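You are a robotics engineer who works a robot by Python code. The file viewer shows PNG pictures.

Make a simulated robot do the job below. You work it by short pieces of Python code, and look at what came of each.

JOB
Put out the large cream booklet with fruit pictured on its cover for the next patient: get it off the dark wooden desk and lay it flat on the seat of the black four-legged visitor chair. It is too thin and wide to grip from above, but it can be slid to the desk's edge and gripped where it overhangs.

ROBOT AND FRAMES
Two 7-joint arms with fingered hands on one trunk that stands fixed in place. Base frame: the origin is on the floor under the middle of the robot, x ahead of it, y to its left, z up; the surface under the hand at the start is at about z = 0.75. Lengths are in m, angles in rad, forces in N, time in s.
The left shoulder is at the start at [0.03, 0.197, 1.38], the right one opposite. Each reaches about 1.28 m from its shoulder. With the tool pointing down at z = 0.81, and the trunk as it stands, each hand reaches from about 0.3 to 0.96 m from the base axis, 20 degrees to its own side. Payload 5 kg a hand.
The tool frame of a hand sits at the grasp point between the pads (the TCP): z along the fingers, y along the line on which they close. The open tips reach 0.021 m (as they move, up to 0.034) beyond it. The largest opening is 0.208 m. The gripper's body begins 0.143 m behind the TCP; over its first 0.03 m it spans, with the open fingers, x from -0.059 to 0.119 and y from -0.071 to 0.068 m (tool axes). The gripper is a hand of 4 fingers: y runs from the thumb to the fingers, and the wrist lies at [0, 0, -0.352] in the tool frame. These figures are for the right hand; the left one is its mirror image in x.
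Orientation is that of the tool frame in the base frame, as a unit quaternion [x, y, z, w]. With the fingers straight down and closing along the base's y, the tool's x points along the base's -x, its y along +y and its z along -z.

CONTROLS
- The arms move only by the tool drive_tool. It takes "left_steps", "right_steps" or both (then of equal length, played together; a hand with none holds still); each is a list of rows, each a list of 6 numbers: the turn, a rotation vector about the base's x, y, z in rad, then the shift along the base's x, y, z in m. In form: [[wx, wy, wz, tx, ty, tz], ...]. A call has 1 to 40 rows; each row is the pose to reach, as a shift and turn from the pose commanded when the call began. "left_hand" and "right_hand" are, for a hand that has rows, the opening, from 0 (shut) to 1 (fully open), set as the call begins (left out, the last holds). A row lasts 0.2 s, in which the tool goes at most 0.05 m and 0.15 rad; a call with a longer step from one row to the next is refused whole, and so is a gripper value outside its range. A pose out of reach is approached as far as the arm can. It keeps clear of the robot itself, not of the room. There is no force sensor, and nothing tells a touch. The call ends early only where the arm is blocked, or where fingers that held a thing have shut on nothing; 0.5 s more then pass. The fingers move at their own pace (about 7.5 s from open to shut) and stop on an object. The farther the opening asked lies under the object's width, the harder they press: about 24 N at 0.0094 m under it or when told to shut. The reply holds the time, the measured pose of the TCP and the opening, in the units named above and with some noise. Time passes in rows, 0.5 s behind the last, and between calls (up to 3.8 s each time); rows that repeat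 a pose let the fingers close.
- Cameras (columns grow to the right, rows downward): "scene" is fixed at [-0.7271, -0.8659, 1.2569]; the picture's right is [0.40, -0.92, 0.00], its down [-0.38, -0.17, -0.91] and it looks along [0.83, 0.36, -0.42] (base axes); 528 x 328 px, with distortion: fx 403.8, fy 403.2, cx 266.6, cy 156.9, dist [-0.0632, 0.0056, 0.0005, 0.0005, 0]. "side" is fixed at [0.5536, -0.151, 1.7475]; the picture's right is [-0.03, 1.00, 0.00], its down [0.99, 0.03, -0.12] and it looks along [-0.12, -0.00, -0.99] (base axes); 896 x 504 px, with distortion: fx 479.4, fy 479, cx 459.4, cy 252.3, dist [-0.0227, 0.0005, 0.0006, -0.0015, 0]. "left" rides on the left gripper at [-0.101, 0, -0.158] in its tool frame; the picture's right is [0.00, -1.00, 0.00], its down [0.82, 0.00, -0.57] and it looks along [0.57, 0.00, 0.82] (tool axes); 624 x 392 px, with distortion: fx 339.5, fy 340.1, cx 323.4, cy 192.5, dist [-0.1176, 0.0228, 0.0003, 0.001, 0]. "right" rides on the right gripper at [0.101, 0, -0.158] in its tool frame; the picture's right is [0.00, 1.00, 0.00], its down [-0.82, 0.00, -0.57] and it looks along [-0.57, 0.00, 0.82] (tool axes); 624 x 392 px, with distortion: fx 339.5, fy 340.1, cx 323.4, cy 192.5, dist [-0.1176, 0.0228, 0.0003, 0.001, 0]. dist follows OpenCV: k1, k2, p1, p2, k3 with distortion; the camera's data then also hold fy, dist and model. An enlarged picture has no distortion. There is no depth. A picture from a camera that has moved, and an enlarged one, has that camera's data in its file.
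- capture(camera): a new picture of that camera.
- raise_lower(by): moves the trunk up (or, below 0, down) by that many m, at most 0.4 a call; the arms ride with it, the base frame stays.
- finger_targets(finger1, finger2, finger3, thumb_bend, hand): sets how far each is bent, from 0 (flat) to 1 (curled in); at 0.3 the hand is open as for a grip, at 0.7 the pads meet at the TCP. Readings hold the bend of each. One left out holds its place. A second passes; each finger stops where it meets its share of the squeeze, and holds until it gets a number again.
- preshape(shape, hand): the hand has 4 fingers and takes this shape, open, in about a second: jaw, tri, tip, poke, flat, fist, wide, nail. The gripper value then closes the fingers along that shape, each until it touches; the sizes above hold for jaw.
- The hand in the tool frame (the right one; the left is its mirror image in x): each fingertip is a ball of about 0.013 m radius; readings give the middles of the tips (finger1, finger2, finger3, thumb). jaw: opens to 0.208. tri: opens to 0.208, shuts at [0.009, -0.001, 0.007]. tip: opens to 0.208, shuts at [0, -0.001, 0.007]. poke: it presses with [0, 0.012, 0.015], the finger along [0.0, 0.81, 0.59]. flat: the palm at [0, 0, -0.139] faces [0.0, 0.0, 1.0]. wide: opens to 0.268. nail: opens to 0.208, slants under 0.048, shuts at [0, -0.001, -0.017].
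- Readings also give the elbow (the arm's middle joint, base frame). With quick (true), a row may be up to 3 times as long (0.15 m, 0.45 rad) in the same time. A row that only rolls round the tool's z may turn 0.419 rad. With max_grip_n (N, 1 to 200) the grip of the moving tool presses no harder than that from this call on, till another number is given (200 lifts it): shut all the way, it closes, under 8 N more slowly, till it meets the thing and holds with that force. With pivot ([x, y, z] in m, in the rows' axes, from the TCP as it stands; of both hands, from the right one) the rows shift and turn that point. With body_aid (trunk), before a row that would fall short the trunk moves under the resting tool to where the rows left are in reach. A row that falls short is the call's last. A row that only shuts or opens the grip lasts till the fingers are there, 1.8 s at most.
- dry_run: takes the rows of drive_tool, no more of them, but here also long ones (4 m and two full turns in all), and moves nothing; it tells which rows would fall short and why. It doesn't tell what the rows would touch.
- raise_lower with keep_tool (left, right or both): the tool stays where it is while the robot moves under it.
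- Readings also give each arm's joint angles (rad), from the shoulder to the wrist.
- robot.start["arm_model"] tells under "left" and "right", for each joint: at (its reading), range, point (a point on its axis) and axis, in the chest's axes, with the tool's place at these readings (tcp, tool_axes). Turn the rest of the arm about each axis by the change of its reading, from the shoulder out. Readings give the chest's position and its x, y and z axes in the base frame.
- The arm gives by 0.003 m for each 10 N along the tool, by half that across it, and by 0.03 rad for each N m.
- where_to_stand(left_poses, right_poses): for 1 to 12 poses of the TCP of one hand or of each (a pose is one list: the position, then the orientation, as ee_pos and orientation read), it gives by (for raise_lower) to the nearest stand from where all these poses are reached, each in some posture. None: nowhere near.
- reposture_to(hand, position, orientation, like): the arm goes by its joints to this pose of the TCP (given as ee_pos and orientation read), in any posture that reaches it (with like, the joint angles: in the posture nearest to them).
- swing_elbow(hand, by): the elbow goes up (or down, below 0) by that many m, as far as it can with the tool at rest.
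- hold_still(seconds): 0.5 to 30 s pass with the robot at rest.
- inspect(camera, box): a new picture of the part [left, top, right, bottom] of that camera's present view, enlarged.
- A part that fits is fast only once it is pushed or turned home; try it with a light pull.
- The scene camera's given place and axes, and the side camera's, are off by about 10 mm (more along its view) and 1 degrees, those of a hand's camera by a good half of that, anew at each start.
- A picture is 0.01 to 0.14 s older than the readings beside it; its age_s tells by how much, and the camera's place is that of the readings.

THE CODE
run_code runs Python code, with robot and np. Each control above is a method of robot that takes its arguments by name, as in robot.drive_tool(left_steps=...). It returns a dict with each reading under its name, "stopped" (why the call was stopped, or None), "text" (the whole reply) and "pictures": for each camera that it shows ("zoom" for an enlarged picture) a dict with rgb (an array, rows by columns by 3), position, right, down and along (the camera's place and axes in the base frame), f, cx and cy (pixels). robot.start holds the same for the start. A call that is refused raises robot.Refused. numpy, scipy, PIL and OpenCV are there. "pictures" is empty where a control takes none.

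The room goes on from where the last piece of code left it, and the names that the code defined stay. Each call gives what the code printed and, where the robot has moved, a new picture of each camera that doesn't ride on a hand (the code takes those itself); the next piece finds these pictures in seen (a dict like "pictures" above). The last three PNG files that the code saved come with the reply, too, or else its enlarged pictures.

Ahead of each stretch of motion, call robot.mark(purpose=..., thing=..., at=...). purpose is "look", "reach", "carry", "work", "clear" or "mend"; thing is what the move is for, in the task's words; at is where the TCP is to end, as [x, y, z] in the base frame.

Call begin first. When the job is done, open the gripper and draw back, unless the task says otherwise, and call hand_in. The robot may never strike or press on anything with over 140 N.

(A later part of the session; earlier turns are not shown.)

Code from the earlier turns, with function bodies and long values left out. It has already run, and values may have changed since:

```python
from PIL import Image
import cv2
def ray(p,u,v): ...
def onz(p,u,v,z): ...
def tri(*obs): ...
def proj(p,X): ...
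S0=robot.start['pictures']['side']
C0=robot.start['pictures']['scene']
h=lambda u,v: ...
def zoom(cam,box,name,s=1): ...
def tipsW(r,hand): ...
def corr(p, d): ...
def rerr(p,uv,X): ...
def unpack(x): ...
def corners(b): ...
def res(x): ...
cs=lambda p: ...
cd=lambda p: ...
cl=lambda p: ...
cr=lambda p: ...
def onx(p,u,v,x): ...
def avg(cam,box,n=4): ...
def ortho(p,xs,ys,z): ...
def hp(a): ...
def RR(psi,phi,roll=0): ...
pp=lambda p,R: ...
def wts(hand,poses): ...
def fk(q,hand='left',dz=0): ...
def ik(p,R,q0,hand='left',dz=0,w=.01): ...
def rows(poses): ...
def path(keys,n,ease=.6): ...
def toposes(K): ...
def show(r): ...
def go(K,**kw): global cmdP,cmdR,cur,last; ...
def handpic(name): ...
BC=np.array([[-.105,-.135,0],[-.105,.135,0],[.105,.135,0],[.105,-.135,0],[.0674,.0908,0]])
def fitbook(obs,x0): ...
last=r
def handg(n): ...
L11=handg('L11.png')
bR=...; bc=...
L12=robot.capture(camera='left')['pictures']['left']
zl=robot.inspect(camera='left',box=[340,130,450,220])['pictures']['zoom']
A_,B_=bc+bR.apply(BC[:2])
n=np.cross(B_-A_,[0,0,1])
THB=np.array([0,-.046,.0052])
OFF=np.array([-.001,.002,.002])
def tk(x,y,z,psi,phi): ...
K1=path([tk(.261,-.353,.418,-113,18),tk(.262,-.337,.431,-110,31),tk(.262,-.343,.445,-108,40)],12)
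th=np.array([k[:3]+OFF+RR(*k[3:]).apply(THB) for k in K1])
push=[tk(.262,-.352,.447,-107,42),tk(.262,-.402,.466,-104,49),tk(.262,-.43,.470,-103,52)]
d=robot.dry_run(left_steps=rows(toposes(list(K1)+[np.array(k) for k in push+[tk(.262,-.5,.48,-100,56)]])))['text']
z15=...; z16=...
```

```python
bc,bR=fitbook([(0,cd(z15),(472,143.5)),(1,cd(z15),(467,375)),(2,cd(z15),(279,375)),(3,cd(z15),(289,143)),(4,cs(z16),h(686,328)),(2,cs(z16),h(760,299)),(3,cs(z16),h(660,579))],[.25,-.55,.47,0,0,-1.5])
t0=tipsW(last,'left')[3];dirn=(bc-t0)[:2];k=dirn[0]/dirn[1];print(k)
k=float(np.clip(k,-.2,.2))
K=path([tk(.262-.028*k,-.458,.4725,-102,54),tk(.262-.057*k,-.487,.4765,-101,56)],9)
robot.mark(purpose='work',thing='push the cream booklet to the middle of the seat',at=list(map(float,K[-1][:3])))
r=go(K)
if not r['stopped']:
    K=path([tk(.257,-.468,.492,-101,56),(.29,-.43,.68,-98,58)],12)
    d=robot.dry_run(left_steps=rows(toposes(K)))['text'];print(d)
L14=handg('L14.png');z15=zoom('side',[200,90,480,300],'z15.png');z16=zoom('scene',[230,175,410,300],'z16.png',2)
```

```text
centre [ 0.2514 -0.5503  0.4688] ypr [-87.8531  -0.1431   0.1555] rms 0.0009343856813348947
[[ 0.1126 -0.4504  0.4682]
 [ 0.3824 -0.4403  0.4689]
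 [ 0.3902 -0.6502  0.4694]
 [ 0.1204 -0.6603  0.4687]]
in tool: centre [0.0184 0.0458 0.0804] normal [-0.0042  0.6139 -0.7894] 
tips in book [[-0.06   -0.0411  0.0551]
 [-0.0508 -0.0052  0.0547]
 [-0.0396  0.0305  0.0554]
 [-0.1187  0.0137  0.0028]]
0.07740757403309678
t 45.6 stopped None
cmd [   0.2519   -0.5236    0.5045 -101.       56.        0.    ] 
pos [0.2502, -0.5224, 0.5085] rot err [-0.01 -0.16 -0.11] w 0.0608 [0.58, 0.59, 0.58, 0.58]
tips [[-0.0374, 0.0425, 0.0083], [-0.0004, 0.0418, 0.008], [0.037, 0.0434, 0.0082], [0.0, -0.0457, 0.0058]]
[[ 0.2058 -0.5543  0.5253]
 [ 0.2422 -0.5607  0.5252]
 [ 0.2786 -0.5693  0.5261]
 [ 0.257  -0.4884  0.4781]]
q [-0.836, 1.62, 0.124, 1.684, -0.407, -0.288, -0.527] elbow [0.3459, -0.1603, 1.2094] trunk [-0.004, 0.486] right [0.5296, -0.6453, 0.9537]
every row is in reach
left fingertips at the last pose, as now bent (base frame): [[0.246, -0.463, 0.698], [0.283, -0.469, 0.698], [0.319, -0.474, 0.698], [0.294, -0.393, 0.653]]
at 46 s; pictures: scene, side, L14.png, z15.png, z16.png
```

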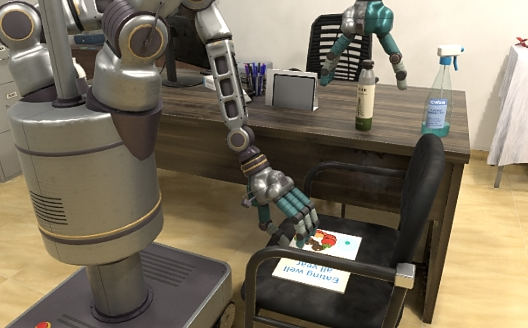

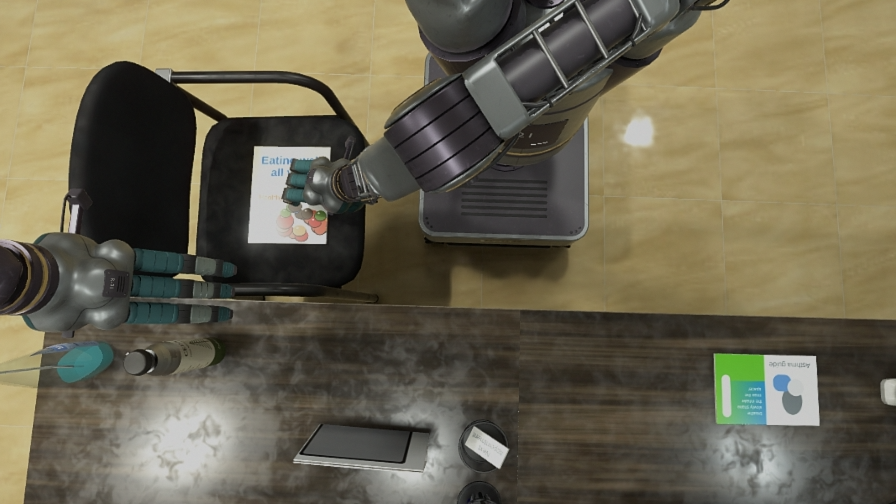

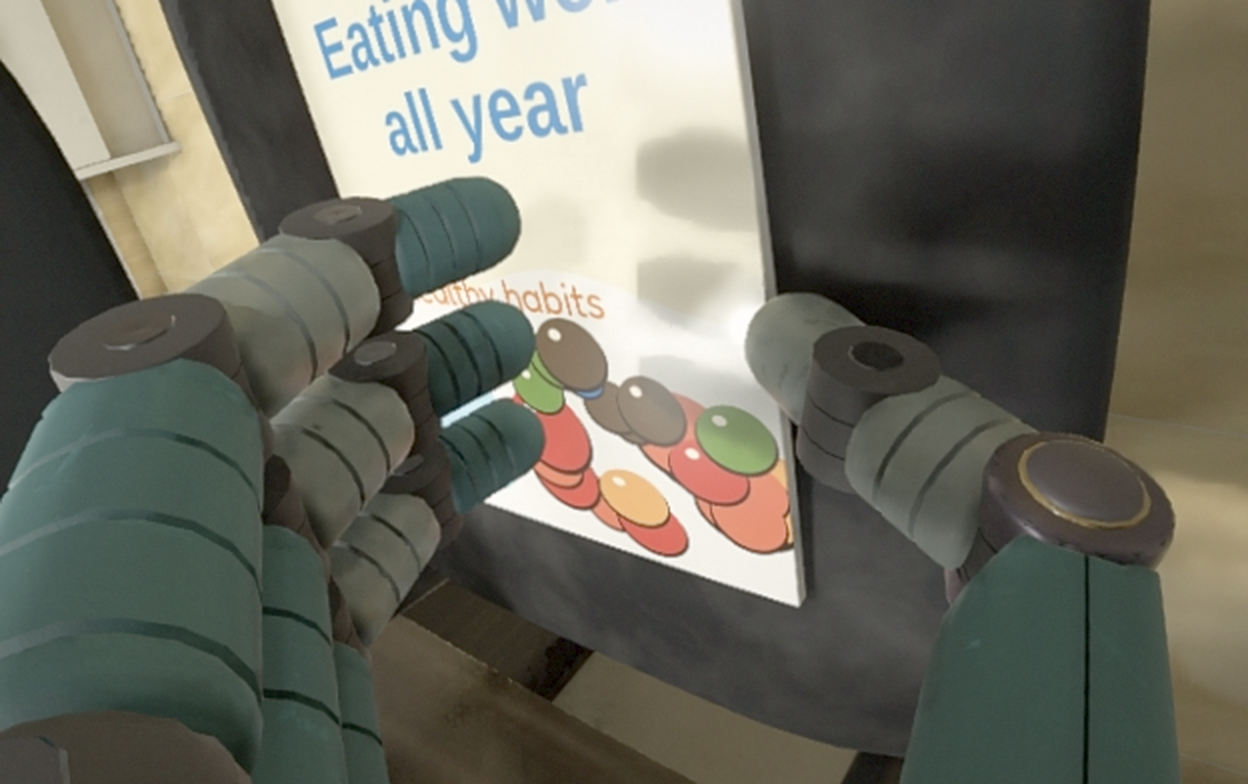

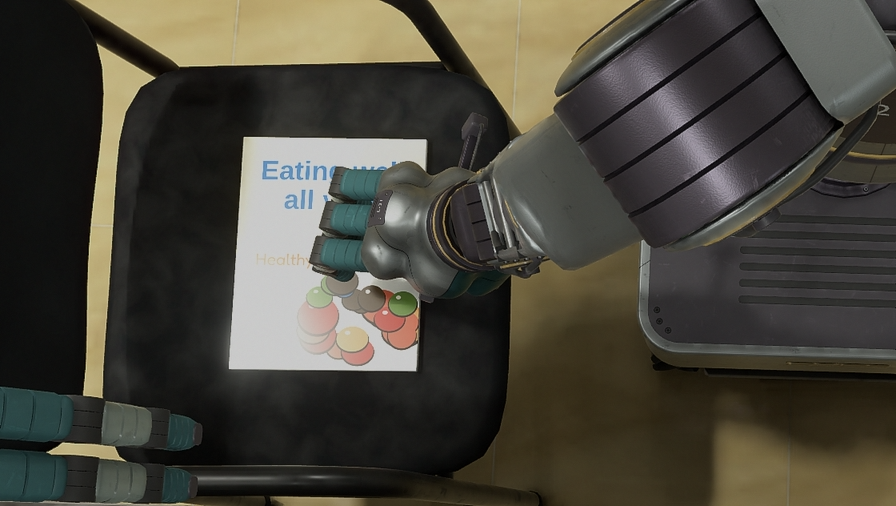

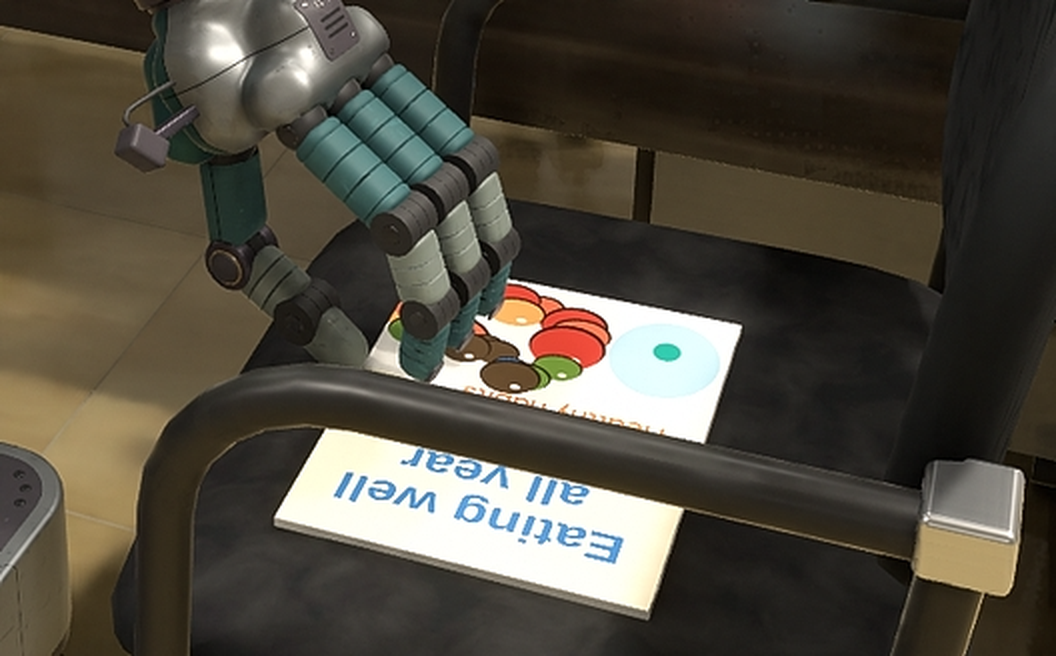

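```python
K=path([tk(.258,-.467,.497,-101,56),(.30,-.39,.66,-100,56)],12,ease=.4)
d=robot.dry_run(left_steps=rows(toposes(K)))['text'];print(d)
if d.startswith('every'):
    robot.mark(purpose='clear',thing='draw back from the cream booklet',at=[.30,-.39,.66])
    r=go(K,left_hand=.7)
    L15=handg('L15.png');z15=zoom('side',[200,90,480,300],'z15.png');z16=zoom('scene',[230,175,410,300],'z16.png',2)
```

```text
every row is in reach
left fingertips at the last pose, as now bent (base frame): [[0.255, -0.421, 0.68], [0.292, -0.428, 0.68], [0.328, -0.434, 0.68], [0.305, -0.354, 0.632]]
t 48.3 stopped None
cmd [   0.3    -0.39    0.66 -100.     56.      0.  ] 
pos [0.2982, -0.3876, 0.6617] rot err [-0.02 -0.28 -0.36] w 0.1403 [0.42, 0.42, 0.42, 0.44]
tips [[-0.0371, 0.0854, 0.0091], [-0.0003, 0.0856, 0.0087], [0.0371, 0.0851, 0.0091], [0.0005, -0.0882, 0.006]]
[[ 0.2479 -0.4556  0.7017]
 [ 0.2841 -0.4621  0.7023]
 [ 0.3209 -0.4687  0.7019]
 [ 0.3115 -0.3191  0.6074]]
q [-0.674, 1.218, 0.105, 2.117, -0.487, -0.309, -0.559] elbow [0.3914, -0.0355, 1.3699] trunk [-0.004, 0.486] right [0.5296, -0.645, 0.9539]
at 48 s; pictures: scene, side, L15.png, z15.png, z16.png
```

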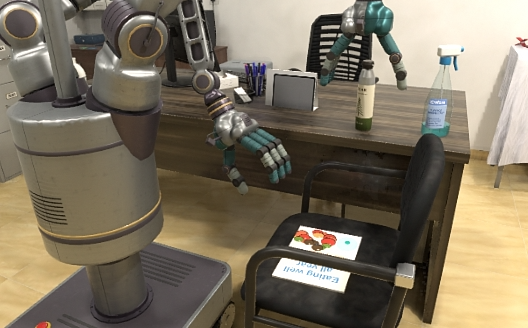

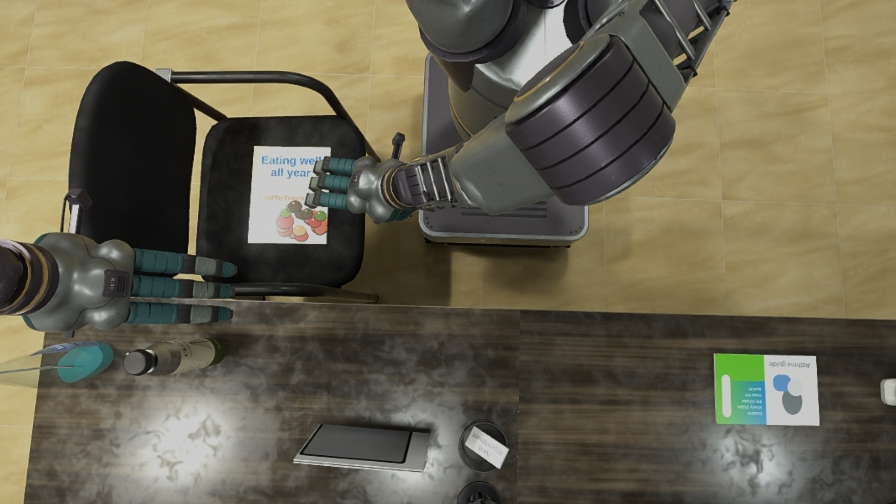

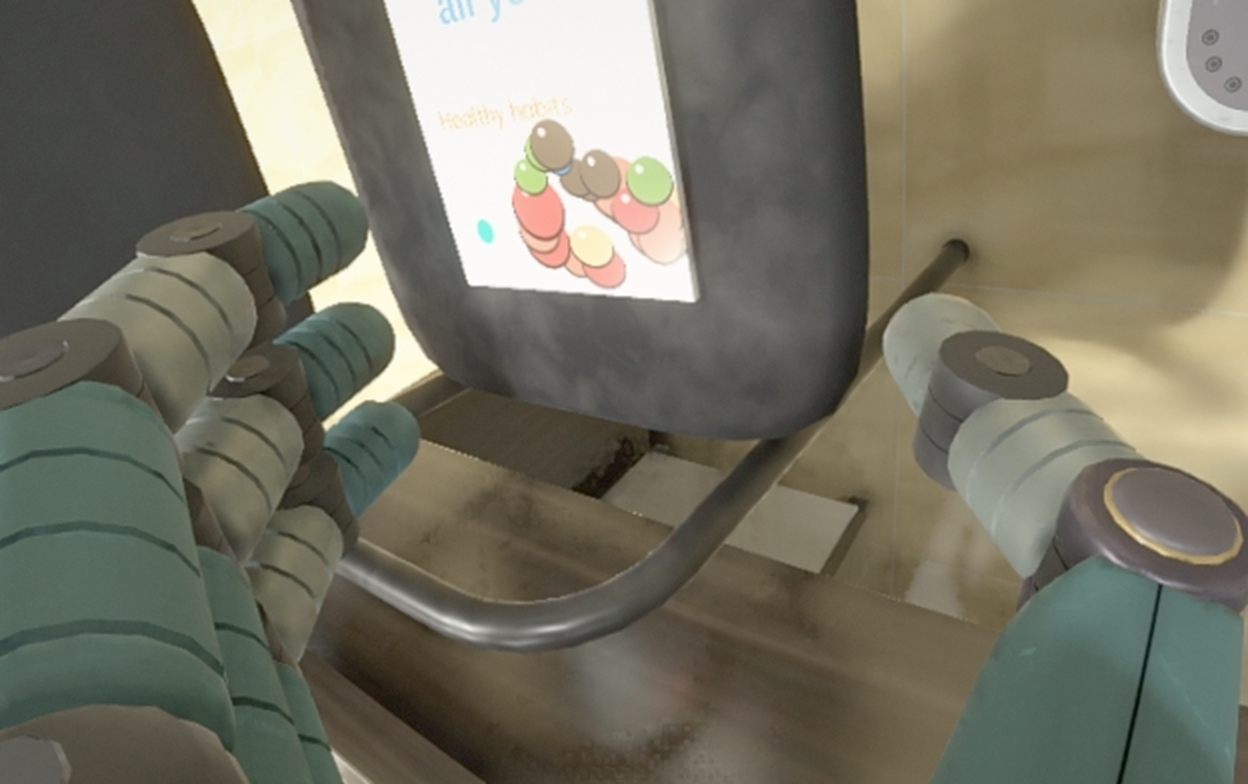

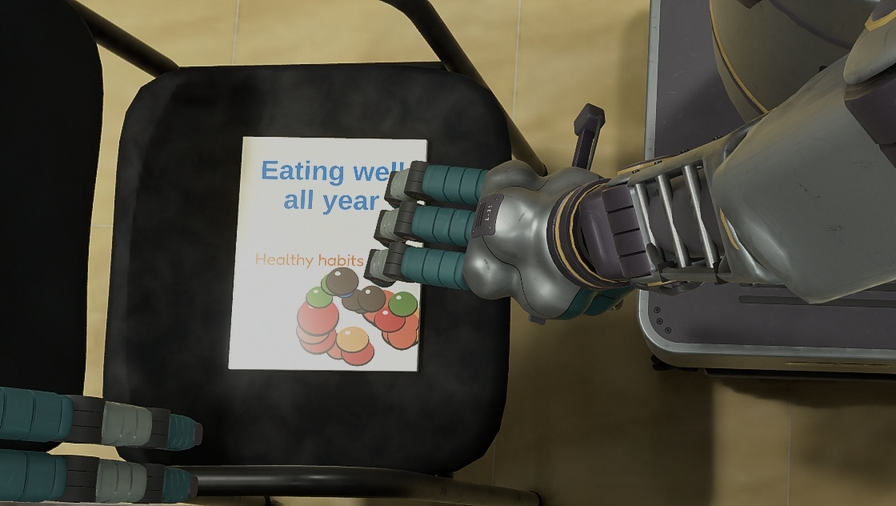

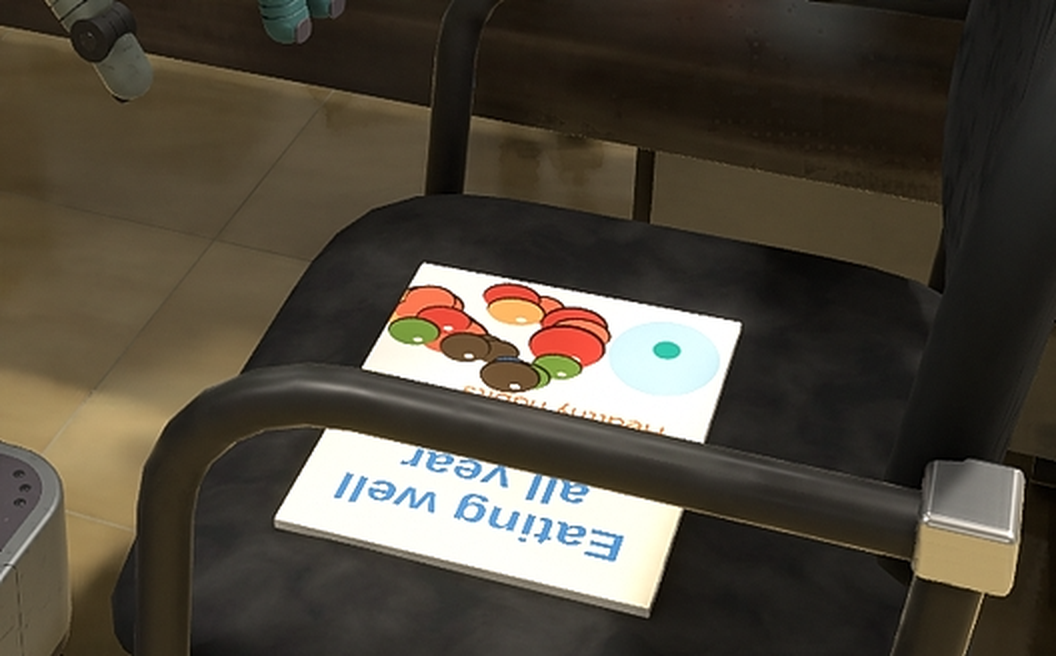

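```python
bc,bR=fitbook([(0,cd(z15),(426,139.5)),(1,cd(z15),(416.5,371)),(2,cd(z15),(229,368)),(3,cd(z15),(243,137)),(0,cs(z16),h(274,519)),(1,cs(z16),h(424,263)),(4,cs(z16),h(667,350)),(2,cs(z16),h(741,323)),(3,cs(z16),h(650,609))],[.25,-.6,.47,0,0,-1.5])
for n,a in(('side',S0),('scene',C0)):
    Image.fromarray(((a['rgb'].astype(float)+seen[n]['rgb'])/2).astype(np.uint8)).save('blend_'+n+'.png')
```

```text
centre [ 0.2469 -0.6048  0.4684] ypr [-88.6426  -0.8615  -0.091 ] rms 0.0010974872432821439
[[ 0.1095 -0.503   0.4671]
 [ 0.3794 -0.4966  0.4666]
 [ 0.3844 -0.7065  0.4698]
 [ 0.1145 -0.7129  0.4702]]
in tool: centre [-0.0124  0.0769  0.2848] normal [ 0.0034  0.5462 -0.8377] 
tips in book [[-0.1456  0.0041  0.2355]
 [-0.1382  0.0401  0.2361]
 [-0.1308  0.0768  0.2356]
 [-0.282   0.0711  0.1434]]
at 48 s; pictures: blend_side.png, blend_scene.png
```

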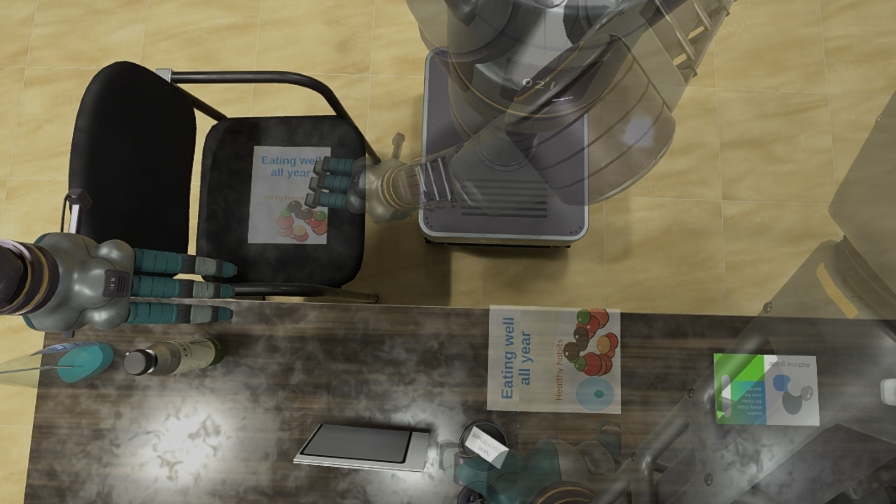

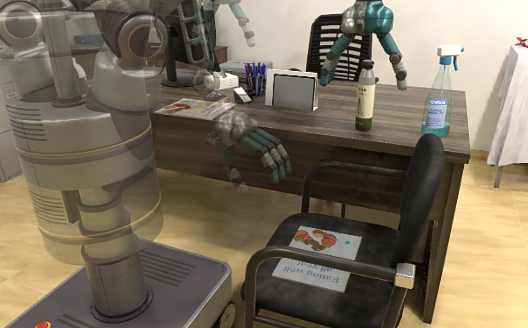

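Request:
hand_in()

```text
Handed in.
```

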